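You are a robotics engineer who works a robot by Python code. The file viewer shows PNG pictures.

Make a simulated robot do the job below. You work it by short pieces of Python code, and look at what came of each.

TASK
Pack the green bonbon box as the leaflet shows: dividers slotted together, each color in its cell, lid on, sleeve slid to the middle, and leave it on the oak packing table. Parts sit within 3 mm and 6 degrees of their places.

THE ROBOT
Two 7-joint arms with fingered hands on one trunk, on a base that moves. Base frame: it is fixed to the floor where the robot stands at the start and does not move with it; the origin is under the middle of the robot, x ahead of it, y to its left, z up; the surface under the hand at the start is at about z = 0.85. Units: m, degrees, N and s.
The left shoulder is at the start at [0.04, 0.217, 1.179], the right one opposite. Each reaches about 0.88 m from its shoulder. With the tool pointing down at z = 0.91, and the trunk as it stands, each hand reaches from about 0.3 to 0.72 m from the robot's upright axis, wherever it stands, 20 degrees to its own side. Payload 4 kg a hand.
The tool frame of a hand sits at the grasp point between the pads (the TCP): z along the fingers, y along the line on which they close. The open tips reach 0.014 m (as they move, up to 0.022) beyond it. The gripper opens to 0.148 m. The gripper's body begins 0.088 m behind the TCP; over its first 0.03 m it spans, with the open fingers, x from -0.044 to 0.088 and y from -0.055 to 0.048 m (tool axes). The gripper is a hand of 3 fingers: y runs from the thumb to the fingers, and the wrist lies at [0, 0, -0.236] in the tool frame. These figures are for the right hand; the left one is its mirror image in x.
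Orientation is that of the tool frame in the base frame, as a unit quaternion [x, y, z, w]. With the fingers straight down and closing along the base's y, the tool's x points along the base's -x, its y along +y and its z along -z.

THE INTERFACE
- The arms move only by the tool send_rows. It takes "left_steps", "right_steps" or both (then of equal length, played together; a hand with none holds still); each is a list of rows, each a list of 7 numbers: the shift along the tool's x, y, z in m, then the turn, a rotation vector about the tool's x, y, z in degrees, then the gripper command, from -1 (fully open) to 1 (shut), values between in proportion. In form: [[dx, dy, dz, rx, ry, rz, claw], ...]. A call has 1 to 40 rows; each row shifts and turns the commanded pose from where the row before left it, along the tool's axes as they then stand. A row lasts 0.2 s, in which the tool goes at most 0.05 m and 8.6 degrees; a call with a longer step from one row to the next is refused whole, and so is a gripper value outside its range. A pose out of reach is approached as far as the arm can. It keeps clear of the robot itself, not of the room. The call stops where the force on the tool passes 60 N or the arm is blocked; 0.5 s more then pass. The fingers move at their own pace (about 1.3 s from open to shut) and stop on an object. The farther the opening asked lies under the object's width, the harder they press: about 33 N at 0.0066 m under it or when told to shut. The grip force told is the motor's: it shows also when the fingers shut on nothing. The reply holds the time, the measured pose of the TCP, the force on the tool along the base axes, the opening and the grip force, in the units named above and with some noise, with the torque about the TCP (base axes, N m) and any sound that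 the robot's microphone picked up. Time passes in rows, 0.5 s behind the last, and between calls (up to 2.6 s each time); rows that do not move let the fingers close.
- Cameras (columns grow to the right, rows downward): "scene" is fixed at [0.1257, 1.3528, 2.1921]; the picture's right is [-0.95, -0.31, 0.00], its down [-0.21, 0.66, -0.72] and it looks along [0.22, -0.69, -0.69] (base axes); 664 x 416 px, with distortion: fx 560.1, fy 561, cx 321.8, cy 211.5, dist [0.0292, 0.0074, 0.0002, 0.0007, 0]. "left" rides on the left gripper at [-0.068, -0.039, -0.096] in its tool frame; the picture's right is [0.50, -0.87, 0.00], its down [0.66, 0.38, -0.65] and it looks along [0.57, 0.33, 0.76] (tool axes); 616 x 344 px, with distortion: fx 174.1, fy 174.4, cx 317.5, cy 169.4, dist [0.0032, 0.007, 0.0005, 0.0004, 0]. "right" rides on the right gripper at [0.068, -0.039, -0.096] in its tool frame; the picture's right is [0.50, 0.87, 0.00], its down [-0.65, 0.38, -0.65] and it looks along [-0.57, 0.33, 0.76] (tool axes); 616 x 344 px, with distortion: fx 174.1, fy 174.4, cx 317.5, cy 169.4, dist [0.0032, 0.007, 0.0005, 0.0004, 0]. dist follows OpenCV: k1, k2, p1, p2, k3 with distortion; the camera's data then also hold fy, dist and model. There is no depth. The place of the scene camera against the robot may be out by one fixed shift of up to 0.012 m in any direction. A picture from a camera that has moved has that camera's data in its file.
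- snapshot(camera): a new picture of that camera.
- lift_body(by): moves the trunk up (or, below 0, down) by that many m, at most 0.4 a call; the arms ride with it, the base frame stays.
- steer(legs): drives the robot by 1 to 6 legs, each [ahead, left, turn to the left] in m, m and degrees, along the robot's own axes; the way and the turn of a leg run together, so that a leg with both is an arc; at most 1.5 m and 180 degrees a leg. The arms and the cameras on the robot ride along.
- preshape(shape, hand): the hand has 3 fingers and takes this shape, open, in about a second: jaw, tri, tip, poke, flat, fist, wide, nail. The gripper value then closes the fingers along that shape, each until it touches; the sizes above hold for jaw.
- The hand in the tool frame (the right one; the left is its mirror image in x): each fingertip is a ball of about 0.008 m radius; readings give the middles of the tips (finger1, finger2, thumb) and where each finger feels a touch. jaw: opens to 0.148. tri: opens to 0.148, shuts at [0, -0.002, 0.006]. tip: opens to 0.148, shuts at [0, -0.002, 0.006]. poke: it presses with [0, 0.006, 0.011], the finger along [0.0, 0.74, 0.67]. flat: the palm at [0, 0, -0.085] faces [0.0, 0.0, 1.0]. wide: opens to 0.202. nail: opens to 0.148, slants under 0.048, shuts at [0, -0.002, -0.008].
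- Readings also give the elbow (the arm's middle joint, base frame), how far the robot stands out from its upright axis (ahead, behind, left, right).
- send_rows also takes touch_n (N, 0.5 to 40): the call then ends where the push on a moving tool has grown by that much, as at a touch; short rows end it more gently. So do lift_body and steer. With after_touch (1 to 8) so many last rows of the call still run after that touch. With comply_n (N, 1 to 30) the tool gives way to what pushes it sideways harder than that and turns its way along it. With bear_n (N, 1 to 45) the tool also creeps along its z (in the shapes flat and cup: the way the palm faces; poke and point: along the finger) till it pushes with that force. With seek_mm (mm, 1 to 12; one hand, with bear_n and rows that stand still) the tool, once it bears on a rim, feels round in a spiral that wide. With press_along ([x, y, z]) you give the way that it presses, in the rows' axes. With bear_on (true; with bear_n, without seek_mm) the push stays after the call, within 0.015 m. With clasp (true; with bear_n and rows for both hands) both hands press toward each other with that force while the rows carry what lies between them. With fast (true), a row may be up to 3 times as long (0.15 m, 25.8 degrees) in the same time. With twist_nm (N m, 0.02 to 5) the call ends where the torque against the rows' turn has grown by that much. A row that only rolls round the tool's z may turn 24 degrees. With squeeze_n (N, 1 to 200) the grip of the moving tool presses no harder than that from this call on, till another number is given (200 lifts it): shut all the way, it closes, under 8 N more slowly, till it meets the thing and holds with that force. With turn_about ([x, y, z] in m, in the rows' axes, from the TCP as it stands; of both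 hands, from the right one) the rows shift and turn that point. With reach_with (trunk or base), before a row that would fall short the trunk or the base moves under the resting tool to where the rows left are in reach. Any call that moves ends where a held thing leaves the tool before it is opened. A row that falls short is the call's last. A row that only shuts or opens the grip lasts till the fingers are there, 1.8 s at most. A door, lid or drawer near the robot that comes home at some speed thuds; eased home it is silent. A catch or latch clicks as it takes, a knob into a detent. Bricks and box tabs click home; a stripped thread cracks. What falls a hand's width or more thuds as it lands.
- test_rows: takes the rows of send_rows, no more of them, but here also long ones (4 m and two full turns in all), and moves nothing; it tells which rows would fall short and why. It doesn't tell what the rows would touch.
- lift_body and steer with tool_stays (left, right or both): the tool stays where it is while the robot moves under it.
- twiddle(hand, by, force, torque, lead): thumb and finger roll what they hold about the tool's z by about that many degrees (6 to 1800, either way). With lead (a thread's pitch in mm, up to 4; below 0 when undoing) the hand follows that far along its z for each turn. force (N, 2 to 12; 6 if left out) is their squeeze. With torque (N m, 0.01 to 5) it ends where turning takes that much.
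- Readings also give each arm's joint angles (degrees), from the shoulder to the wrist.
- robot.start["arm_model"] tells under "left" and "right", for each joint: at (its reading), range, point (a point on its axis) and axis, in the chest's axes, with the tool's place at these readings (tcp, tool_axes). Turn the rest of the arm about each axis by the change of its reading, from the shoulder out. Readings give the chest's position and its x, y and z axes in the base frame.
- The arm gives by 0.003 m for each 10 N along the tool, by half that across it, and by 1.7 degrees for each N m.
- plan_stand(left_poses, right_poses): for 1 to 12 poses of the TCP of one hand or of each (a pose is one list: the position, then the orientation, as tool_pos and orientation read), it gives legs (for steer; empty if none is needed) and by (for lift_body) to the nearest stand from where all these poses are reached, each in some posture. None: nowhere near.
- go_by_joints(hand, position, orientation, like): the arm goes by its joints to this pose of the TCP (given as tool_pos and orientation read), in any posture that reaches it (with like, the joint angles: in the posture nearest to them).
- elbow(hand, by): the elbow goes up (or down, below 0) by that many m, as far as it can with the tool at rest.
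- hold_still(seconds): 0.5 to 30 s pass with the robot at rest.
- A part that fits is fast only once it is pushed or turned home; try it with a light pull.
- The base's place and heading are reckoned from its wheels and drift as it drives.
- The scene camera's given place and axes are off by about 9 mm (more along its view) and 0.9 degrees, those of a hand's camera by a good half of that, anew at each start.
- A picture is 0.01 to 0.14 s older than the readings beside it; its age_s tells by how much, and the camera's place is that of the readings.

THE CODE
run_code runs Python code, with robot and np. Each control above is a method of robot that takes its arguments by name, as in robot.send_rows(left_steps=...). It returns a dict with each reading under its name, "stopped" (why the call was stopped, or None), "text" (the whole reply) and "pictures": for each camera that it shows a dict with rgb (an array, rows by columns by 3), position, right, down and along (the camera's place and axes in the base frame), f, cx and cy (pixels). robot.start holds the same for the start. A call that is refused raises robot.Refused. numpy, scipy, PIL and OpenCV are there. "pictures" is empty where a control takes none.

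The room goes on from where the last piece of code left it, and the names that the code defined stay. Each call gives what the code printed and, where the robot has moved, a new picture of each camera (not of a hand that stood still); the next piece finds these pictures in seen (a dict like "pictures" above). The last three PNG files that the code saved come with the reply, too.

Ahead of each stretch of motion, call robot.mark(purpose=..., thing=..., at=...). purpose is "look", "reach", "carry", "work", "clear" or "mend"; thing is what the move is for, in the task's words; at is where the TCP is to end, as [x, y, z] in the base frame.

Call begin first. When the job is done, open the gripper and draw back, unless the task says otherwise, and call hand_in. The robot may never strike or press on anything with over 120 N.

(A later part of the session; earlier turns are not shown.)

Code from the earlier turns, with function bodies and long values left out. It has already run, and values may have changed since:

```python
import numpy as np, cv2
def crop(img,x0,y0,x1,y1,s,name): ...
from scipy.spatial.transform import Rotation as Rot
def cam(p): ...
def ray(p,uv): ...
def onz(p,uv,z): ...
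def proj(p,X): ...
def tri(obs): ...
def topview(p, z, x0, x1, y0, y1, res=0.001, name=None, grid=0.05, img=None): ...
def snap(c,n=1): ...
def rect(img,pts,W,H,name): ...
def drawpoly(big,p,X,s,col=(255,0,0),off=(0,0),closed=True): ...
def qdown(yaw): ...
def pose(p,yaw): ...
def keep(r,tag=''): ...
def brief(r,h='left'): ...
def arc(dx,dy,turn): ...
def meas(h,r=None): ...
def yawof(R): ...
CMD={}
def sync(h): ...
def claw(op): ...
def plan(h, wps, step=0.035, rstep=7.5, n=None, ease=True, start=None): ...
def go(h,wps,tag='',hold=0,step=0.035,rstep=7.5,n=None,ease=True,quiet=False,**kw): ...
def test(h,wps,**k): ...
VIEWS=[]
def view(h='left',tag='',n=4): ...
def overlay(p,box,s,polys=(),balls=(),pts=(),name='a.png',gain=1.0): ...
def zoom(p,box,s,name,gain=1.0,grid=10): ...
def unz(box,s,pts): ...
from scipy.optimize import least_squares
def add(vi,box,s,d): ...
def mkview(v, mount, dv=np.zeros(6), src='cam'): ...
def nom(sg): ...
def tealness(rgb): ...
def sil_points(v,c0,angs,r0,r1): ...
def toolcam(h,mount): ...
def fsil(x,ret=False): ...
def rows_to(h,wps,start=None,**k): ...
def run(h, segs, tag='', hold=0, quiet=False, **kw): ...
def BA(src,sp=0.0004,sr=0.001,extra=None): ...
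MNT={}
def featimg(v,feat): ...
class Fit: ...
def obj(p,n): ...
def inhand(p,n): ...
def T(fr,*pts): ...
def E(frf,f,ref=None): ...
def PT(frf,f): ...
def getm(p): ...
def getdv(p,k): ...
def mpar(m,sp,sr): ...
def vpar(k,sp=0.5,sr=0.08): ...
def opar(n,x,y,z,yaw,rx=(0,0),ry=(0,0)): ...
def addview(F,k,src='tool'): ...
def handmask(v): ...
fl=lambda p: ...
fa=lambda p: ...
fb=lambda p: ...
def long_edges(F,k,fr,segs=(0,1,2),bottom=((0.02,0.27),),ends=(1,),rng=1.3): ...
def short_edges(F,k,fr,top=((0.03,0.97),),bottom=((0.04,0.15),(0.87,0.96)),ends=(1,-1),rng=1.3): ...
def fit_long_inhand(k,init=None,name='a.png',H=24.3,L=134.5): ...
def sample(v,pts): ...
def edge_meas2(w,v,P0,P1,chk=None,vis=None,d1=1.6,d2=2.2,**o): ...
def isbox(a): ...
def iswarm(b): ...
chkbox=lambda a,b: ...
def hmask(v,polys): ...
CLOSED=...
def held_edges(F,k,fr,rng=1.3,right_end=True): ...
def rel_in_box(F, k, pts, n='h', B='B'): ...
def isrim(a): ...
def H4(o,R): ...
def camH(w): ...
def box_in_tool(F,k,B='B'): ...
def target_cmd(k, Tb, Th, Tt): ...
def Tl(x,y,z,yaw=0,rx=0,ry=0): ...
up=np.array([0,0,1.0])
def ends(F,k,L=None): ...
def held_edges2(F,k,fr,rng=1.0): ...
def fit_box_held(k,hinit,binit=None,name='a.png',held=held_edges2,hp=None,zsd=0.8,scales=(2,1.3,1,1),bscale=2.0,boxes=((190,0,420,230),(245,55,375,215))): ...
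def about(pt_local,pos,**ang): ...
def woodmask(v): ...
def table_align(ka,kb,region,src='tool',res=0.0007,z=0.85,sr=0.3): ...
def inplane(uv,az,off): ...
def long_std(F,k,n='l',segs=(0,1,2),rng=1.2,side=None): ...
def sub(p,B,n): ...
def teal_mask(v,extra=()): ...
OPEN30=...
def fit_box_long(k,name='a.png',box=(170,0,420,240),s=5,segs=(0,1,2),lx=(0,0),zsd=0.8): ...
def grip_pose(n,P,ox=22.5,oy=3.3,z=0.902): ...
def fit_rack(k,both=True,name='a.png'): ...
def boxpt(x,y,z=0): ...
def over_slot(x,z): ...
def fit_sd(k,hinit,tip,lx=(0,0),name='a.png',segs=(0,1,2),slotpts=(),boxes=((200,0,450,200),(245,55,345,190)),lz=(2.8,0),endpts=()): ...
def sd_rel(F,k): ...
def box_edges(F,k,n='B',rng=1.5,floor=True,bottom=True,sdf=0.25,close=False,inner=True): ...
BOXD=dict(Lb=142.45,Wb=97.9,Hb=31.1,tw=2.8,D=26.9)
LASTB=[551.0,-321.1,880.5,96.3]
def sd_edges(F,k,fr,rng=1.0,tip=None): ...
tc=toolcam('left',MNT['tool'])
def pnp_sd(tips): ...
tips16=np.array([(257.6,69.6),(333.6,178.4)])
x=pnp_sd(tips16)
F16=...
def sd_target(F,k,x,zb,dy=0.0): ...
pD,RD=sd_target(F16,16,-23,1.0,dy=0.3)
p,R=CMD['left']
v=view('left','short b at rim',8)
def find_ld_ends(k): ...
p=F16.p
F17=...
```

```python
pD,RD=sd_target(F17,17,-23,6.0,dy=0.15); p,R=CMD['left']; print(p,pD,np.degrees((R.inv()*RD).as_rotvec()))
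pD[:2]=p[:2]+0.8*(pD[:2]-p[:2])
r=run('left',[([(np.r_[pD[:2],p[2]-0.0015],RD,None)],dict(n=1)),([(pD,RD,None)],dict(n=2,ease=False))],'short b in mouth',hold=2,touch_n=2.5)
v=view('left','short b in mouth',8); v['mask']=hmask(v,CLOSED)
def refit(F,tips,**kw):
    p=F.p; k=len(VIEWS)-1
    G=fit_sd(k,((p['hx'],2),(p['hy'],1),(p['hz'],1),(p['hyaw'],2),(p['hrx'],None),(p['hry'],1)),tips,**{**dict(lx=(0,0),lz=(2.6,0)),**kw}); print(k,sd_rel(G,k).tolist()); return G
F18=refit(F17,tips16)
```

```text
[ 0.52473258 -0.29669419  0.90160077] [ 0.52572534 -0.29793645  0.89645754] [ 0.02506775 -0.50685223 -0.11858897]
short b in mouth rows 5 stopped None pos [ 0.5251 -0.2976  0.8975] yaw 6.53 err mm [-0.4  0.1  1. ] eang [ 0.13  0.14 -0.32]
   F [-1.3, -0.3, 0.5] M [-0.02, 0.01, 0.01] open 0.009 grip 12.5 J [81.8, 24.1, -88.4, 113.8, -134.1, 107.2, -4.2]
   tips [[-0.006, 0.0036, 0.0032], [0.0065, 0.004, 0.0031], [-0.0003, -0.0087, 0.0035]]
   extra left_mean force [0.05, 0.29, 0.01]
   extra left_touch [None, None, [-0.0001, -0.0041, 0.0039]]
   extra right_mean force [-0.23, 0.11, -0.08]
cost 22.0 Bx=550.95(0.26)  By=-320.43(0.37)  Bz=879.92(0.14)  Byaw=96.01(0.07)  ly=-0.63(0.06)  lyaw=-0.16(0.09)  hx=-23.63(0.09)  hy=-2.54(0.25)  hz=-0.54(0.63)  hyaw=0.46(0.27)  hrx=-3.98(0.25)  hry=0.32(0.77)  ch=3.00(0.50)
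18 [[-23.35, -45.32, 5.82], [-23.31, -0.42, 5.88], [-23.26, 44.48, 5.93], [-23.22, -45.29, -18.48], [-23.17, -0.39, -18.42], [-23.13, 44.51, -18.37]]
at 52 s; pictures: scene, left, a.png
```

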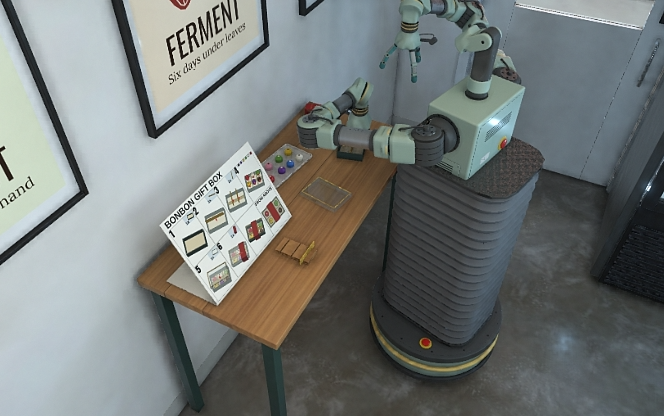

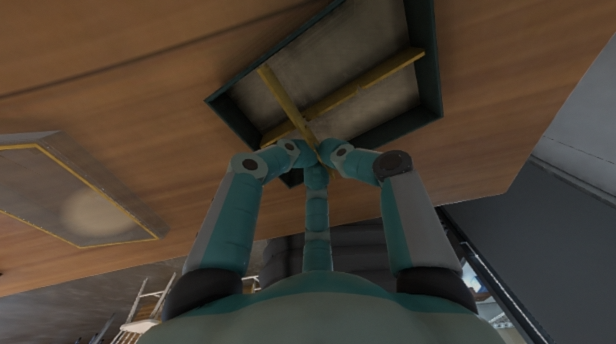

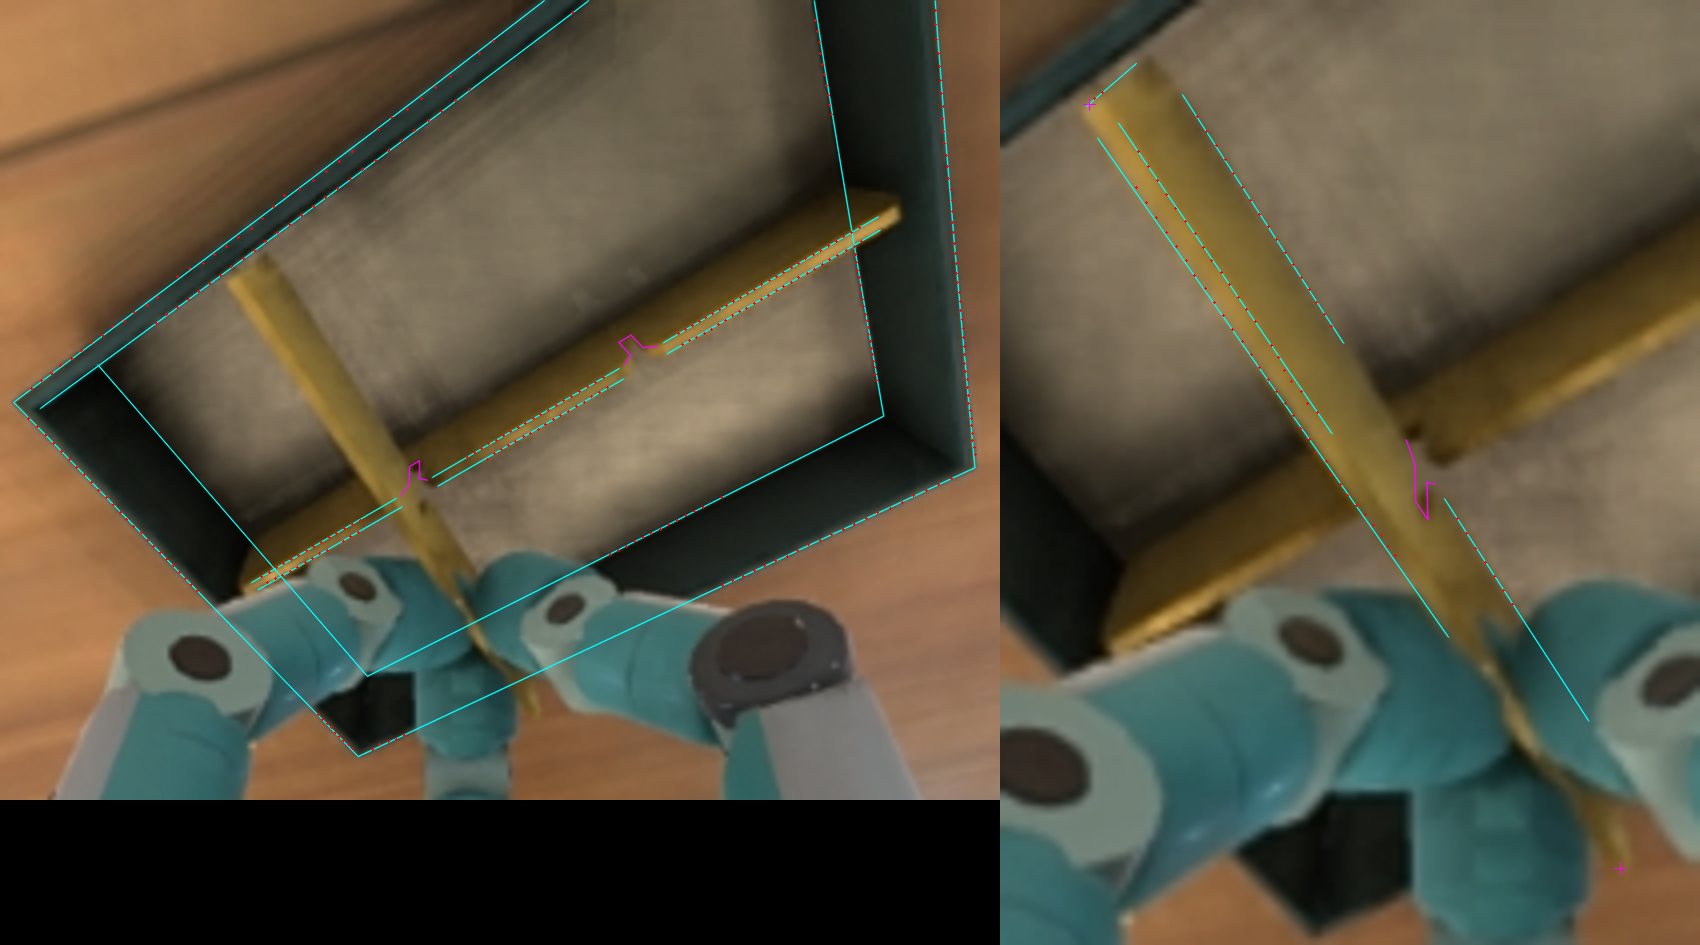

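```python
p,R=CMD['left']
robot.mark(purpose='work',thing='short divider',at=[float(p[0]),float(p[1]),float(p[2]-0.018)])
pe=p+[0,-0.0002,-0.0175]
r=run('left',[([(pe,R,None)],dict(step=0.0016,ease=False))],'short b slide',hold=2,touch_n=2.0)
v=view('left','short b slid',8); v['mask']=hmask(v,CLOSED)
F19=refit(F18,tips16,segs=(1,2))
zoom(v,(200,30,460,230),5,'b.png',1.8,20)
```

```text
short b slide rows 13 stopped stopped in row 12 (left hand): the force on the tool changed by as much as was asked; the commanded pose now lies on the row's line, as far along as the tool got pos [ 0.5266 -0.2974  0.8813] yaw 6.76 err mm [1.1 0.5 2.3] eang [ 0.24  0.16 -0.09]
   F [1.2, -0.1, 0.0] M [0.04, 0.04, 0.0] open 0.0089 grip 11.6 J [79.5, 24.1, -88.4, 112.9, -136.1, 106.9, -4.9]
   tips [[-0.006, 0.0036, 0.0032], [0.0065, 0.004, 0.0031], [-0.0003, -0.0087, 0.0035]]
   extra left_touch [None, [0.0236, 0.0135, -0.0006], [-0.0005, -0.0038, 0.0048]]
   extra stopped in row 12 (left hand) the force on the tool changed by as much as was asked; the commanded pose now lies on the row's line, as far along as the tool got
cost 26.3 Bx=551.72(0.21)  By=-319.72(0.32)  Bz=879.80(0.12)  Byaw=96.21(0.07)  ly=-0.69(0.08)  lyaw=-0.18(0.11)  hx=-23.73(0.20)  hy=-2.56(0.21)  hz=0.00(0.57)  hyaw=0.02(0.29)  hrx=-3.99(0.24)  hry=1.46(0.77)  ch=3.00(0.50)
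19 [[-23.15, -45.65, 23.33], [-22.8, -0.76, 22.49], [-22.44, 44.13, 21.64], [-22.97, -46.11, -0.96], [-22.62, -1.22, -1.81], [-22.27, 43.67, -2.65]]
at 55 s; pictures: scene, left, a.png, b.png
```

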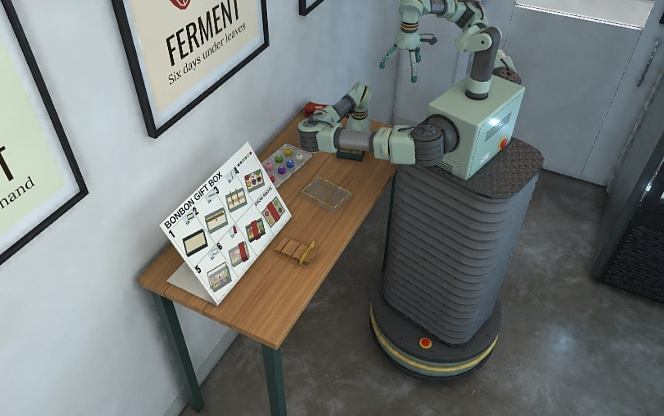

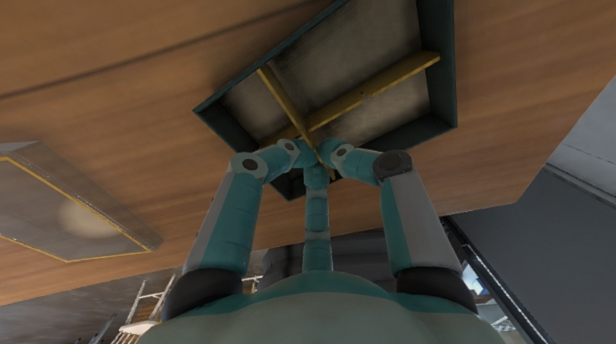

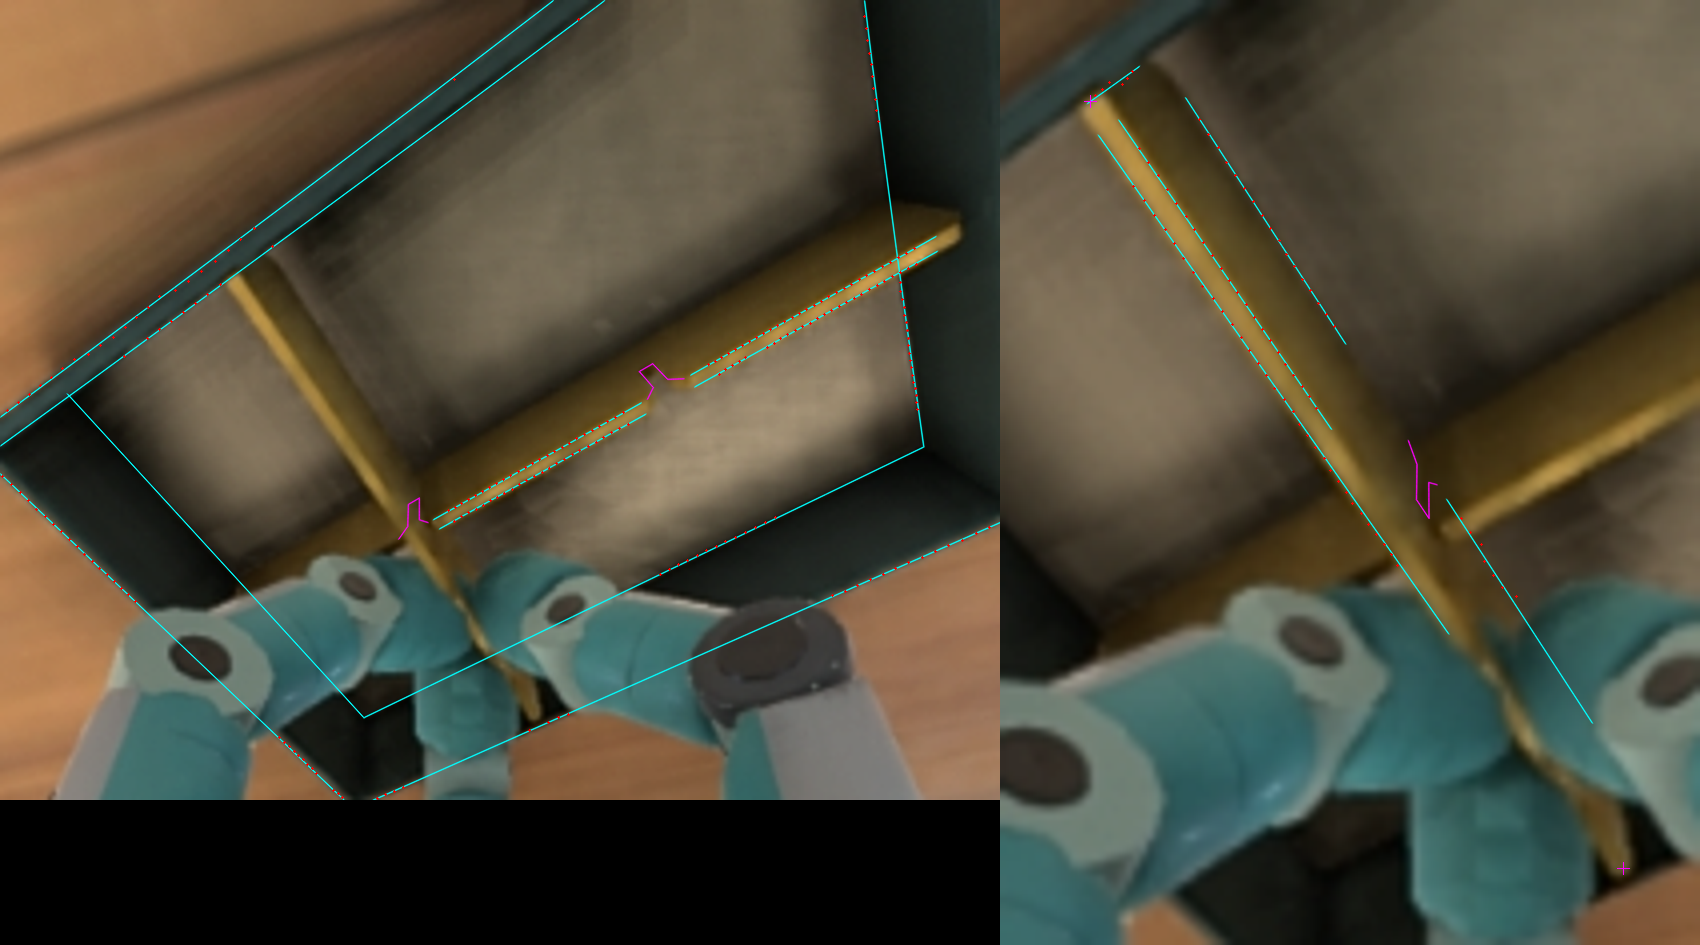

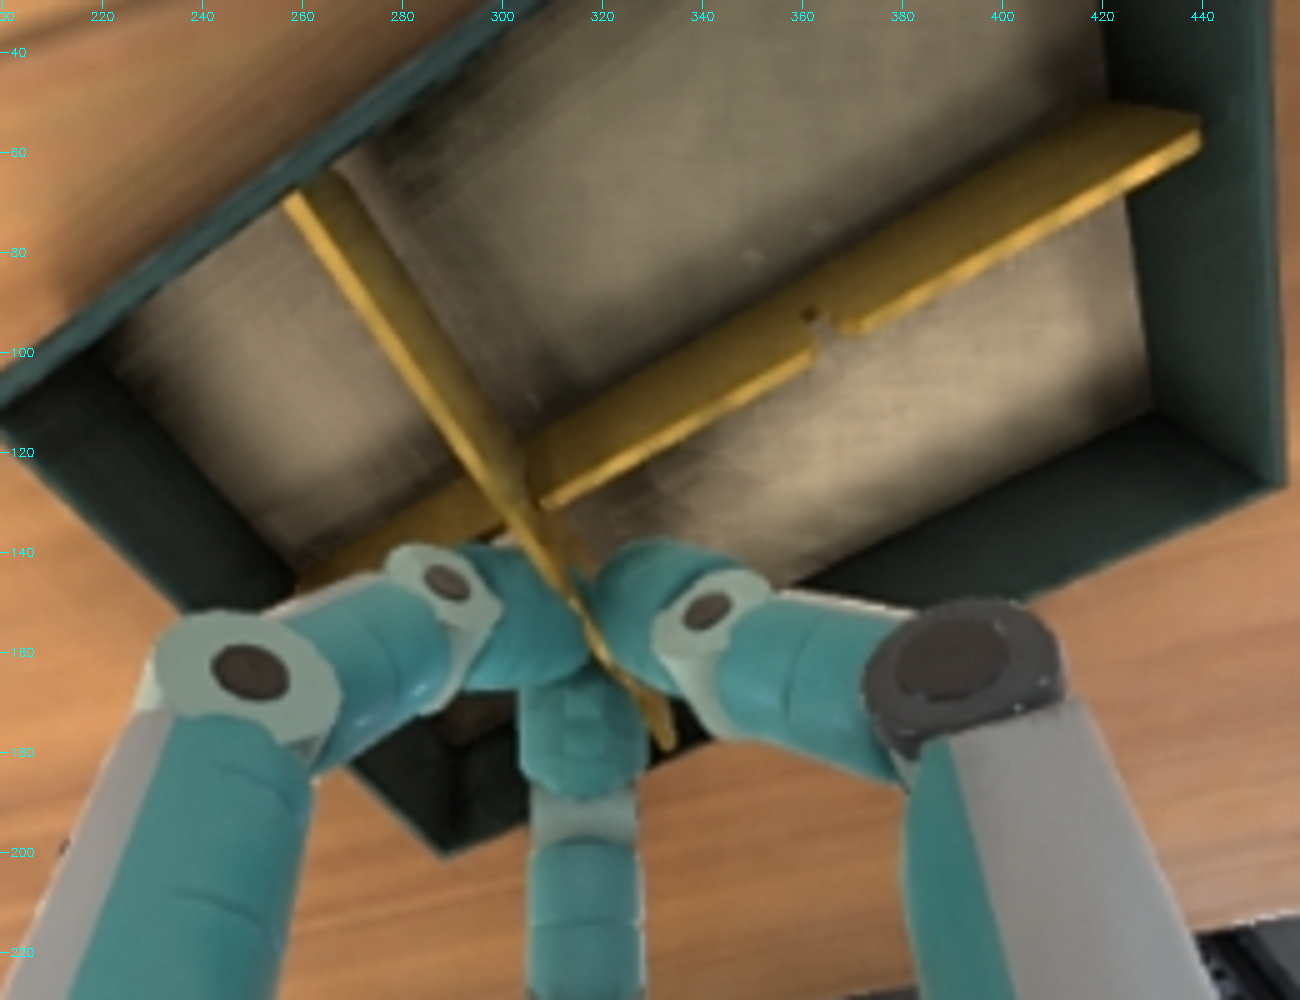

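```python
p,R=CMD['left']
robot.mark(purpose='clear',thing='short divider',at=[float(p[0]),float(p[1]),float(p[2]+0.03)])
def release_rise(p,R,tag):
    return run('left',[([(p+dz*up,R,claw(op))],dict(n=1)) for dz,op in [(0.002,0.008),(0.005,0.012),(0.010,0.016),(0.018,0.021),(0.028,0.03)]],tag,hold=1)
r=release_rise(p,R,'release short b')
v=view('left','short b released',8); v['mask']=hmask(v,OPEN30)
zoom(v,(190,0,460,210),5,'a.png',1.8,20)
```

```text
release short b rows 6 stopped None pos [ 0.5277 -0.2983  0.9092] yaw 6.64 err mm [ 1.1 -0.9 -0.1] eang [-0.11 -0.01 -0.11]
   F [0.1, 0.1, 0.8] M [0.01, 0.0, 0.01] open 0.0301 grip 0.1 J [82.5, 24.2, -87.1, 113.8, -133.7, 108.9, -5.3]
   tips [[-0.0193, 0.0125, 0.0064], [0.0203, 0.0112, 0.0051], [0.0007, -0.0229, 0.006]]
at 57 s; pictures: scene, left, a.png
```

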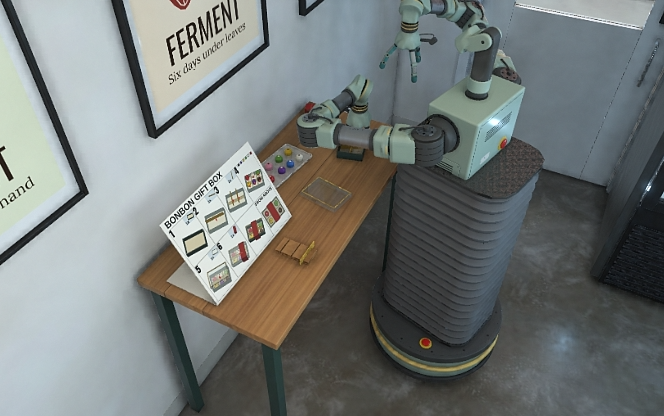

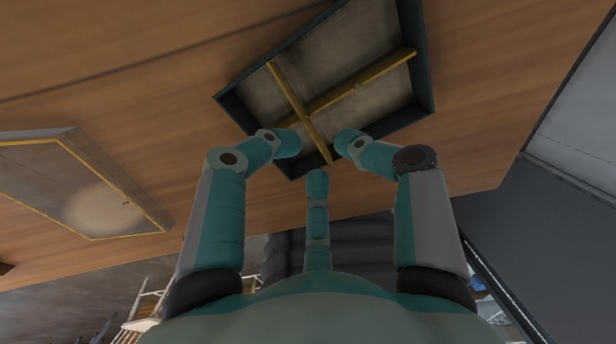

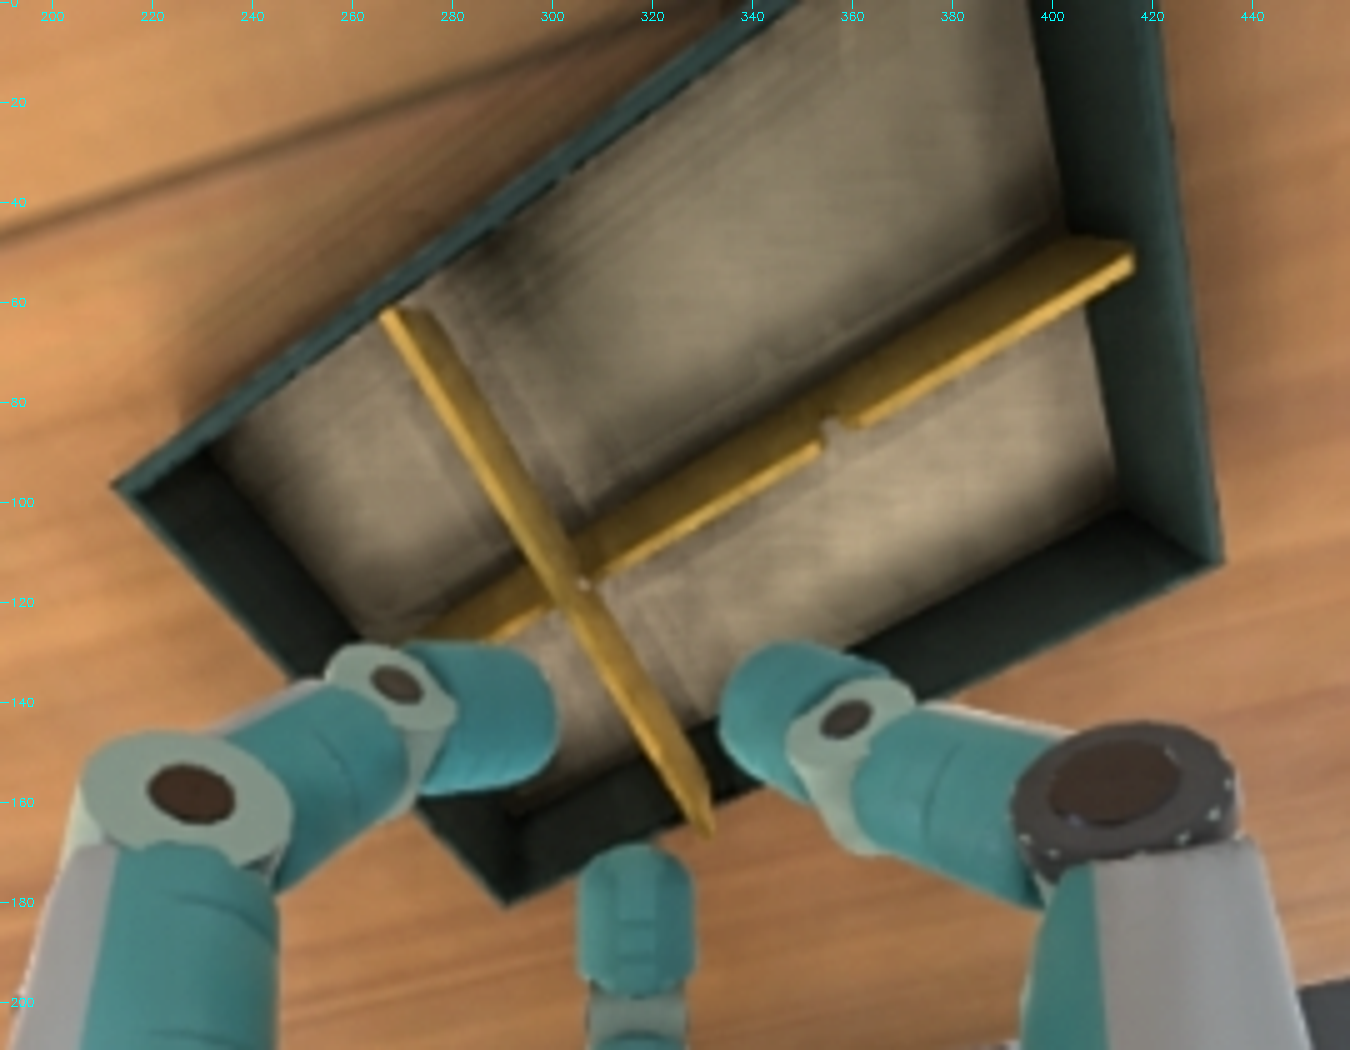

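```python
def fit_free_sd(k,tips,init,name='a.png',segs=(1,2),box=(190,0,460,210),s=5,n='s',others=()):
    b=LASTB
    par={**mpar(MNT['tool'],0,0),**opar('B',b[0],b[1],(880.3,0.8),b[3]),**{a:(x,0) for a,x in BOXD.items()},**vpar(k,0,0),'L':(134.8,0),'t':(2.0,0),'Ls':(89.8,0),'H':(24.3,0),**opar('l',(0,0),(-0.4,None),(2.6,0),(0,None)),**opar(n,*init)}
    par['v%sa'%k]=(0,0.15); par['v%sb'%k]=(0,0.15)
    F=Fit({a:(x[0],0 if a[0] in 'ls' else x[1]) for a,x in par.items()}); addview(F,k); box_edges(F,k,rng=1.3,floor=False); F.solve(scales=(3,2,1.2),show=False)
    G=Fit(par); G.p.update(F.p); F=G; addview(F,k); box_edges(F,k,rng=1.0,sdf=0.4); long_std(F,k,segs=segs)
    fr=lambda p:sdframe(p,n)
    F.points+= [(k,PT(fr,lambda p:(-44.9,0,0)),np.array(tips[0]),0.35),(k,PT(fr,lambda p:(44.9,0,0)),np.array(tips[1]),0.35)]
    F.solve(scales=(1,),show=False)
    for s_ in (1,-1): F.edges.append((k,E(fr,lambda p,s_=s_:((-43,s_,0),(-8,s_,0)),(0,-s_,0)),dict(feat='R',pol=1,rng=1.0,thr=4)))
    F.solve(scales=(1,1),only=lambda k:k[0]!='v')
    out=T(fr(F.p),(-44.9,-1,0),(44.9,-1,0),(44.9,-1,21.8),(42.4,-1,24.3),(3,-1,24.3),(1.2,-1,21.3),(1.2,-1,12),(-1.2,-1,12),(-1.2,-1,21.3),(-3,-1,24.3),(-42.4,-1,24.3),(-44.9,-1,21.8),(-44.9,-1,0))
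    F.draw(k,box,s,name,gain=1.8,polys=[(out,(255,0,255))])
    o,R=obj(F.p,'B'); print('top far, mid, near; bottom far, near:',((np.array(T(fr(F.p),(-44.9,0,0),(0,0,0),(44.9,0,0),(-44.9,0,24.3),(44.9,0,24.3)))-o)@R*1000).round(1).tolist())
    return F
def sdframe(p,n):
    o,R=obj(p,'B'); R2=(Rot.from_euler('z',90+p[n+'yaw'],degrees=True)*Rot.from_euler('xy',[p[n+'rx'],p[n+'ry']],degrees=True)).as_matrix()
    return o+R@(np.array([p[n+'x'],p[n+'y'],p[n+'z']])*1e-3),R@R2
F20=fit_free_sd(20,[(266.9,61.6),(330.8,166.3)],((-23,1.0),(-1,3),(-5,None),(0,None),(0,0),(3,None)))
zoom(VIEWS[20],(255,50,345,175),9,'b.png',1.8,10)
```

```text
cost 16.4 Bx=552.52(0.29)  By=-321.13(0.39)  Bz=880.29(0.16)  Byaw=96.15(0.07)  ly=-0.80(0.08)  lyaw=-0.14(0.12)  sx=-22.86(0.66)  sy=-1.74(0.49)  sz=-8.90(2.97)  syaw=0.26(1.25)  sry=6.72(5.36)
top far, mid, near; bottom far, near: [[-22.7, -46.3, -3.6], [-22.9, -1.7, -8.9], [-23.1, 42.9, -14.1], [-22.7, -43.5, 20.5], [-23.1, 45.7, 10.0]]
at 57 s; pictures: a.png, b.png
```

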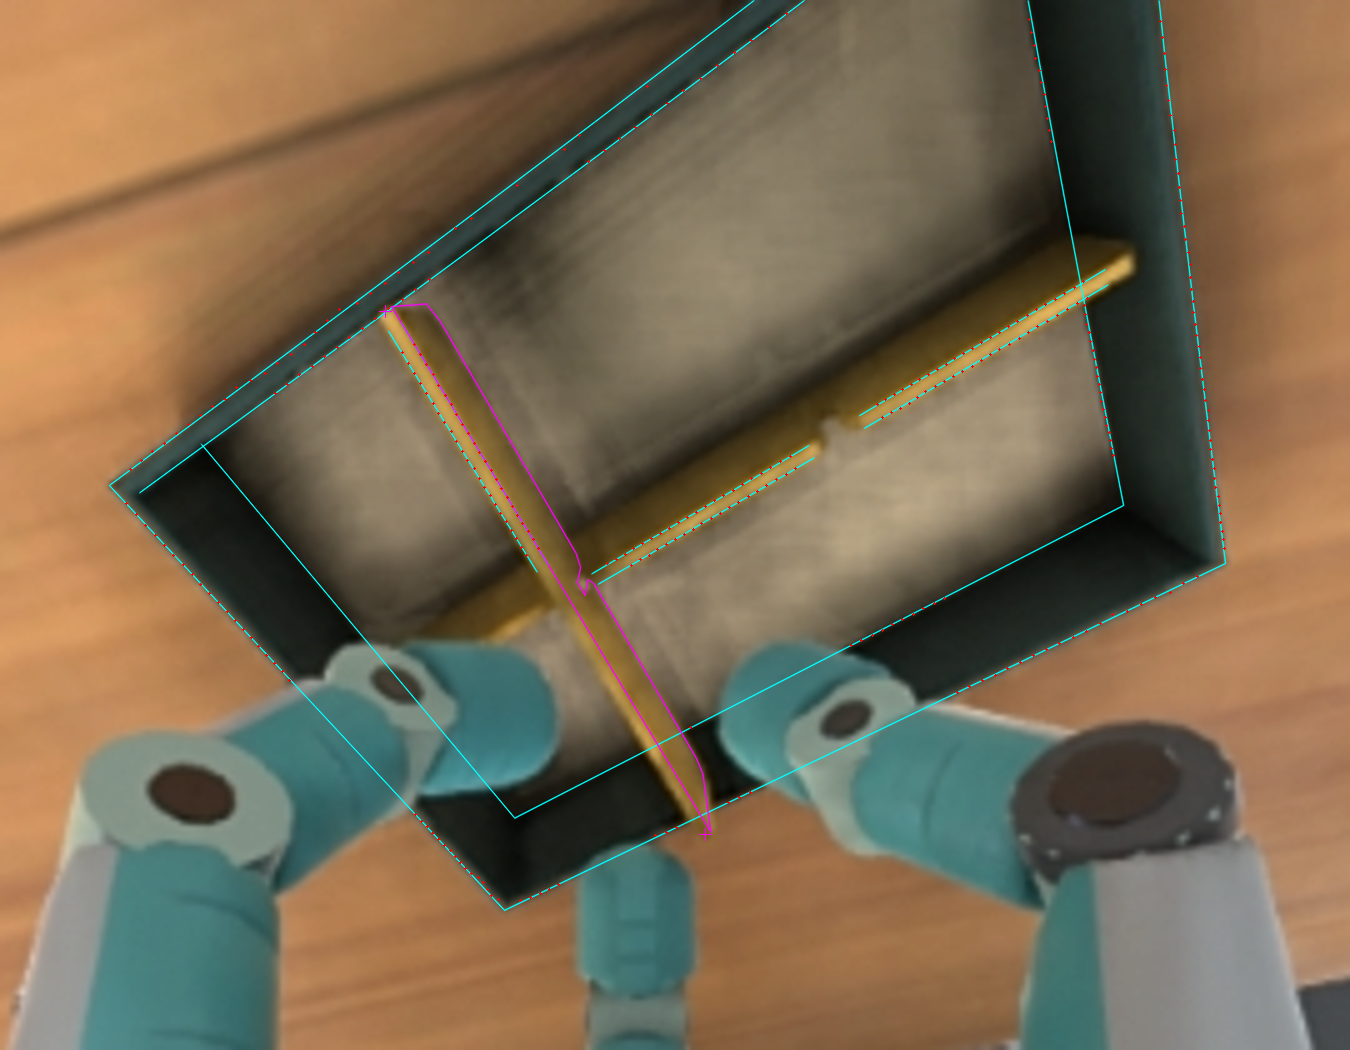

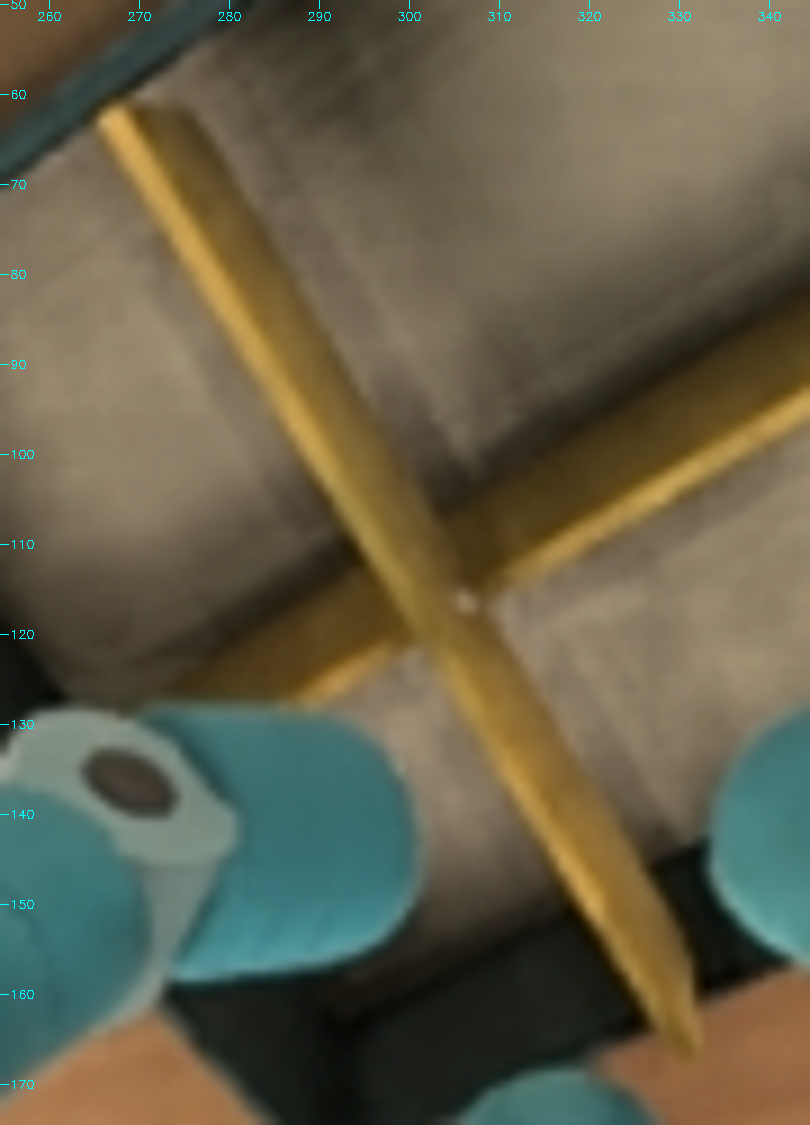

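```python
LASTB=[F20.p['Bx'],F20.p['By'],880.3,F20.p['Byaw']]
def tool_target(F,k,pt_tool,pos_box,R=None):
    # aim that puts a tool point (mm) at a box point (mm), keeping the orientation unless R is given
    Tb=box_in_tool(F,k); p,R0=VIEWS[k]['cmd']; R=R0 if R is None else R
    Xw=p+R0.apply(Tb[:3,:3]@(np.array(pos_box)*1e-3)+Tb[:3,3]); return Xw-R.apply(np.array(pt_tool)*1e-3)
p,R=CMD['left']
tp=(0,4,14)
q0=tool_target(F20,20,tp,(-22.9,8,-19)); q1=tool_target(F20,20,tp,(-22.9,5,-14)); q2=tool_target(F20,20,tp,(-22.9,3.6,-6)); q3=tool_target(F20,20,tp,(-22.9,3.6,6))
print(p,q0,q1,q3)
robot.mark(purpose='mend',thing='short divider',at=[float(x) for x in q3+0.003*up])
r=run('left',[([(q0,R,1.0)],dict(n=5)),([(q1,R,1.0)],dict(n=2,ease=False))],'over crossing',hold=2)
v=view('left','over crossing',8); v['mask']=hmask(v,CLOSED)
F21=fit_free_sd(21,[tuple(proj(mkview(v,MNT['tool'],src='tool'),T(sdframe(F20.p,'s'),(-44.9,0,0)))[0]),tuple(proj(mkview(v,MNT['tool'],src='tool'),T(sdframe(F20.p,'s'),(44.9,0,0)))[0])],((-22.86,0),(-1.74,0),(-8.9,0),(0.26,0),(0,0),(6.72,0)))
Tb=box_in_tool(F21,21); print('tips in box',((np.c_[v['tips'],np.ones(3)]@np.linalg.inv(Tb).T)[:,:3]*1000).round(1))
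```

```text
[ 0.5266 -0.2974  0.9093] [ 0.54121193 -0.30142867  0.91363539] [ 0.54418962 -0.30109385  0.90863327] [ 0.5455636  -0.30091043  0.8886323 ]
over crossing rows 9 stopped None pos [ 0.5431 -0.3021  0.9096] yaw 6.75 err mm [-1.1 -1.   1. ] eang [-0.11 -0.12  0.  ]
   F [-0.1, 0.0, 0.2] M [-0.02, -0.01, -0.02] open 0.0 grip 12.4 J [83.0, 24.2, -87.3, 110.3, -132.8, 107.9, -8.2]
   tips [[-0.0059, 0.004, 0.006], [0.0062, 0.0041, 0.0075], [0.0005, -0.0068, 0.008]]
   extra left_mean force [-0.01, 0.06, -0.53]
   extra right_mean force [0.32, -0.13, -0.07]
cost 16.5 Bx=551.34(0.27)  By=-320.40(0.26)  Bz=880.65(0.16)  Byaw=96.22(0.05)  ly=-0.77(0.10)  lyaw=-0.13(0.15)
top far, mid, near; bottom far, near: [[-22.7, -46.3, -3.6], [-22.9, -1.7, -8.9], [-23.1, 42.9, -14.2], [-22.7, -43.5, 20.5], [-23.1, 45.7, 10.0]]
tips in box [[-22.8   0.4 -22.8]
 [-22.7  12.5 -21.3]
 [-11.9   6.7 -21.5]]
at 60 s; pictures: scene, left, a.png
```

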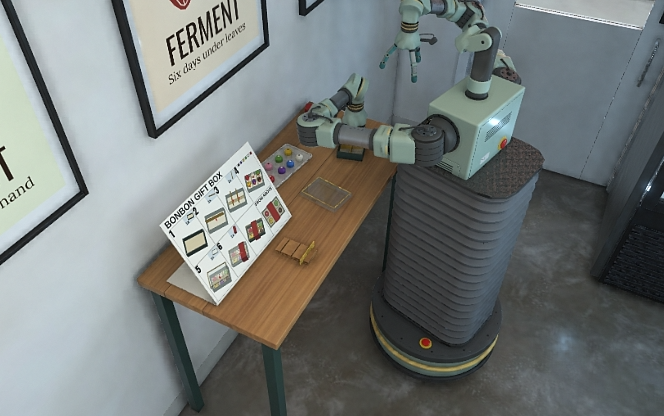

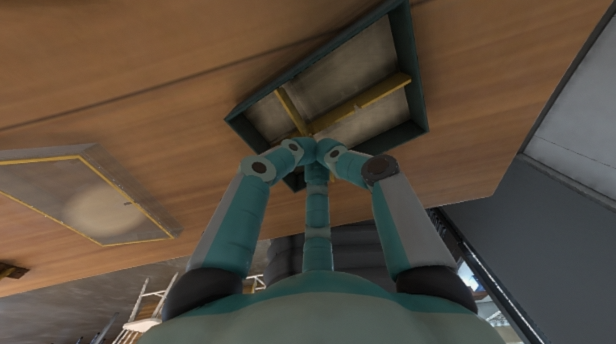

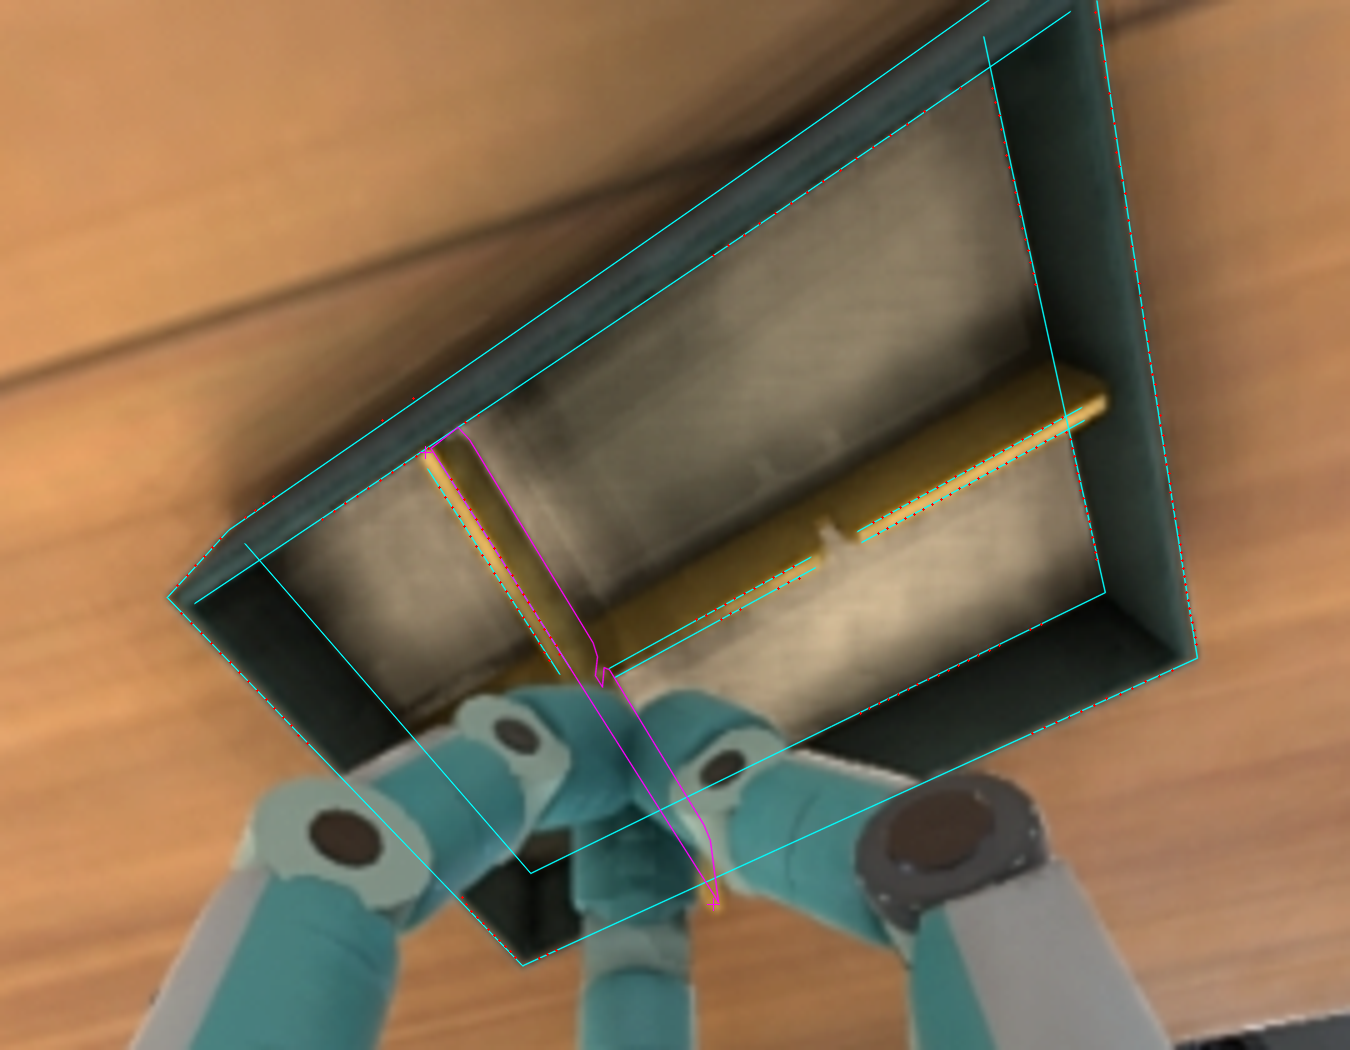

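```python
p,R=CMD['left']; by=qdown(LASTB[3]).apply([0,1,0])
robot.mark(purpose='work',thing='short divider',at=[float(x) for x in p-0.017*up])
r=run('left',[([(p-0.0025*up-0.0008*by,R,None),(p-0.008*up-0.0022*by,R,None),(p-0.014*up-0.0022*by,R,None)],dict(step=0.0014,ease=False)),([(p-0.0205*up-0.0022*by,R,None)],dict(step=0.0008,ease=False))],'press short b',touch_n=4.0)
v=view('left','pressed b',8); v['mask']=hmask(v,CLOSED)
zoom(v,(190,0,460,230),5,'a.png',1.8,20)
```

```text
press short b rows 20 stopped stopped in row 18 (left hand): the force on the tool changed by as much as was asked; the commanded pose now lies on the row's line, as far along as the tool got pos [ 0.5468 -0.3015  0.8952] yaw 6.76 err mm [ 0.4 -0.6  7.1] eang [-0.01  0.11 -0.  ]
   F [-0.3, 0.2, 1.7] M [0.03, -0.01, -0.02] open 0.0 grip 12.0 J [81.6, 24.4, -88.1, 109.5, -133.6, 106.4, -8.4]
   tips [[-0.0059, 0.004, 0.006], [0.0062, 0.0041, 0.0075], [0.0005, -0.0068, 0.008]]
   extra stopped in row 18 (left hand) the force on the tool changed by as much as was asked; the commanded pose now lies on the row's line, as far along as the tool got
at 66 s; pictures: scene, left, a.png
```

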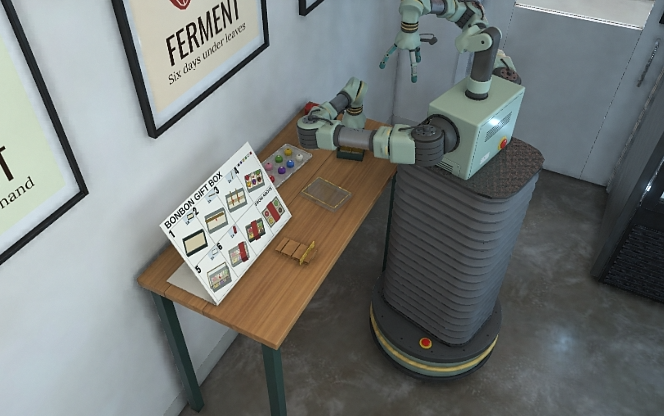

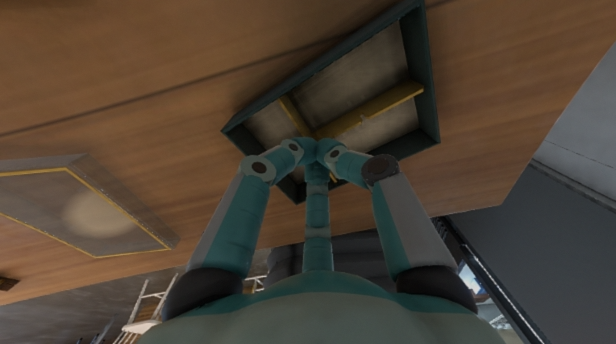

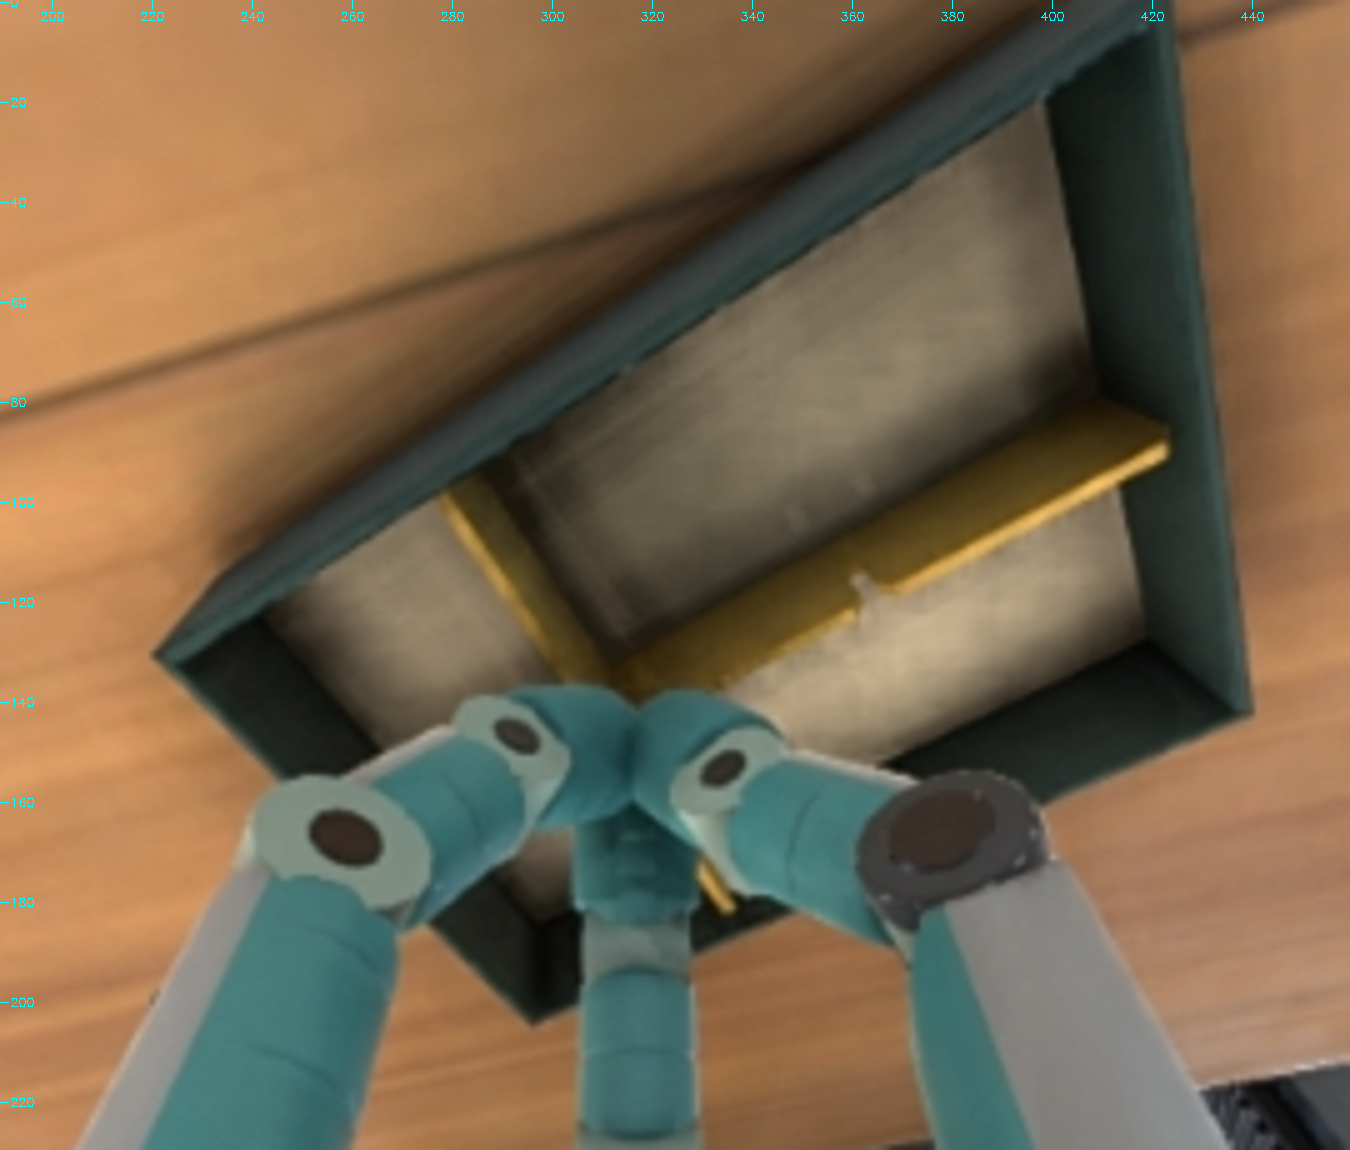

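```python
def check_sd(k,x,near=None,far=None,name='a.png',segs=(1,2),box=(190,0,460,230),s=5,t0=-43,t1=-8):
    b=LASTB
    par={**mpar(MNT['tool'],0,0),**opar('B',b[0],b[1],(880.3,0.8),b[3]),**{a:(y,0) for a,y in BOXD.items()},**vpar(k,0,0),'L':(134.8,0),'t':(2.0,0),**opar('l',(0,0),(-0.4,None),(2.6,0),(0,None)),**opar('s',(x,0.5),(-0.4,0.5),(2.6,None),(0,3),(0,0),(0,1))}
    par['v%sa'%k]=(0,0.15); par['v%sb'%k]=(0,0.15)
    F=Fit({a:(y[0],0 if a[0] in 'ls' else y[1]) for a,y in par.items()}); addview(F,k); box_edges(F,k,rng=1.3,floor=False); F.solve(scales=(3,2,1.2),show=False)
    G=Fit(par); G.p.update(F.p); F=G; addview(F,k); box_edges(F,k,rng=1.0,sdf=0.4); long_std(F,k,segs=segs)
    fr=lambda p:sdframe(p,'s')
    if near is not None: F.points.append((k,PT(fr,lambda p:(44.9,0,0)),np.array(near),0.35))
    if far is not None: F.points.append((k,PT(fr,lambda p:(-44.9,0,0)),np.array(far),0.35))
    F.solve(scales=(1.5,),show=False)
    for s_ in (1,-1): F.edges.append((k,E(fr,lambda p,s_=s_:((t0,s_,0),(t1,s_,0)),(0,-s_,0)),dict(feat='R',pol=1,rng=1.0,thr=4)))
    F.solve(scales=(1.5,1),only=lambda k:k[0]!='v')
    F.draw(k,box,s,name,gain=1.8,polys=[(T(fr(F.p),(-44.9,-1,0),(44.9,-1,0),(44.9,-1,24.3),(-44.9,-1,24.3),(-44.9,-1,0)),(255,0,255))]); return F
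F22=check_sd(22,-23,near=(335.0,181.6),t0=-38)
Tb=box_in_tool(F22,22); print('tips in box',((np.c_[VIEWS[22]['tips'],np.ones(3)]@np.linalg.inv(Tb).T)[:,:3]*1000).round(1))
```

```text
cost 9.7 Bx=552.24(0.27)  By=-320.55(0.38)  Bz=880.74(0.21)  Byaw=96.22(0.06)  ly=-0.43(0.12)  lyaw=-0.12(0.18)  sx=-22.68(0.32)  sy=-0.32(0.51)  sz=3.29(1.05)  syaw=0.03(0.39)  sry=0.23(1.02)
tips in box [[-23.3  -2.9  -8.1]
 [-23.2   9.2  -6.5]
 [-12.3   3.4  -6.7]]
at 66 s; pictures: a.png
```

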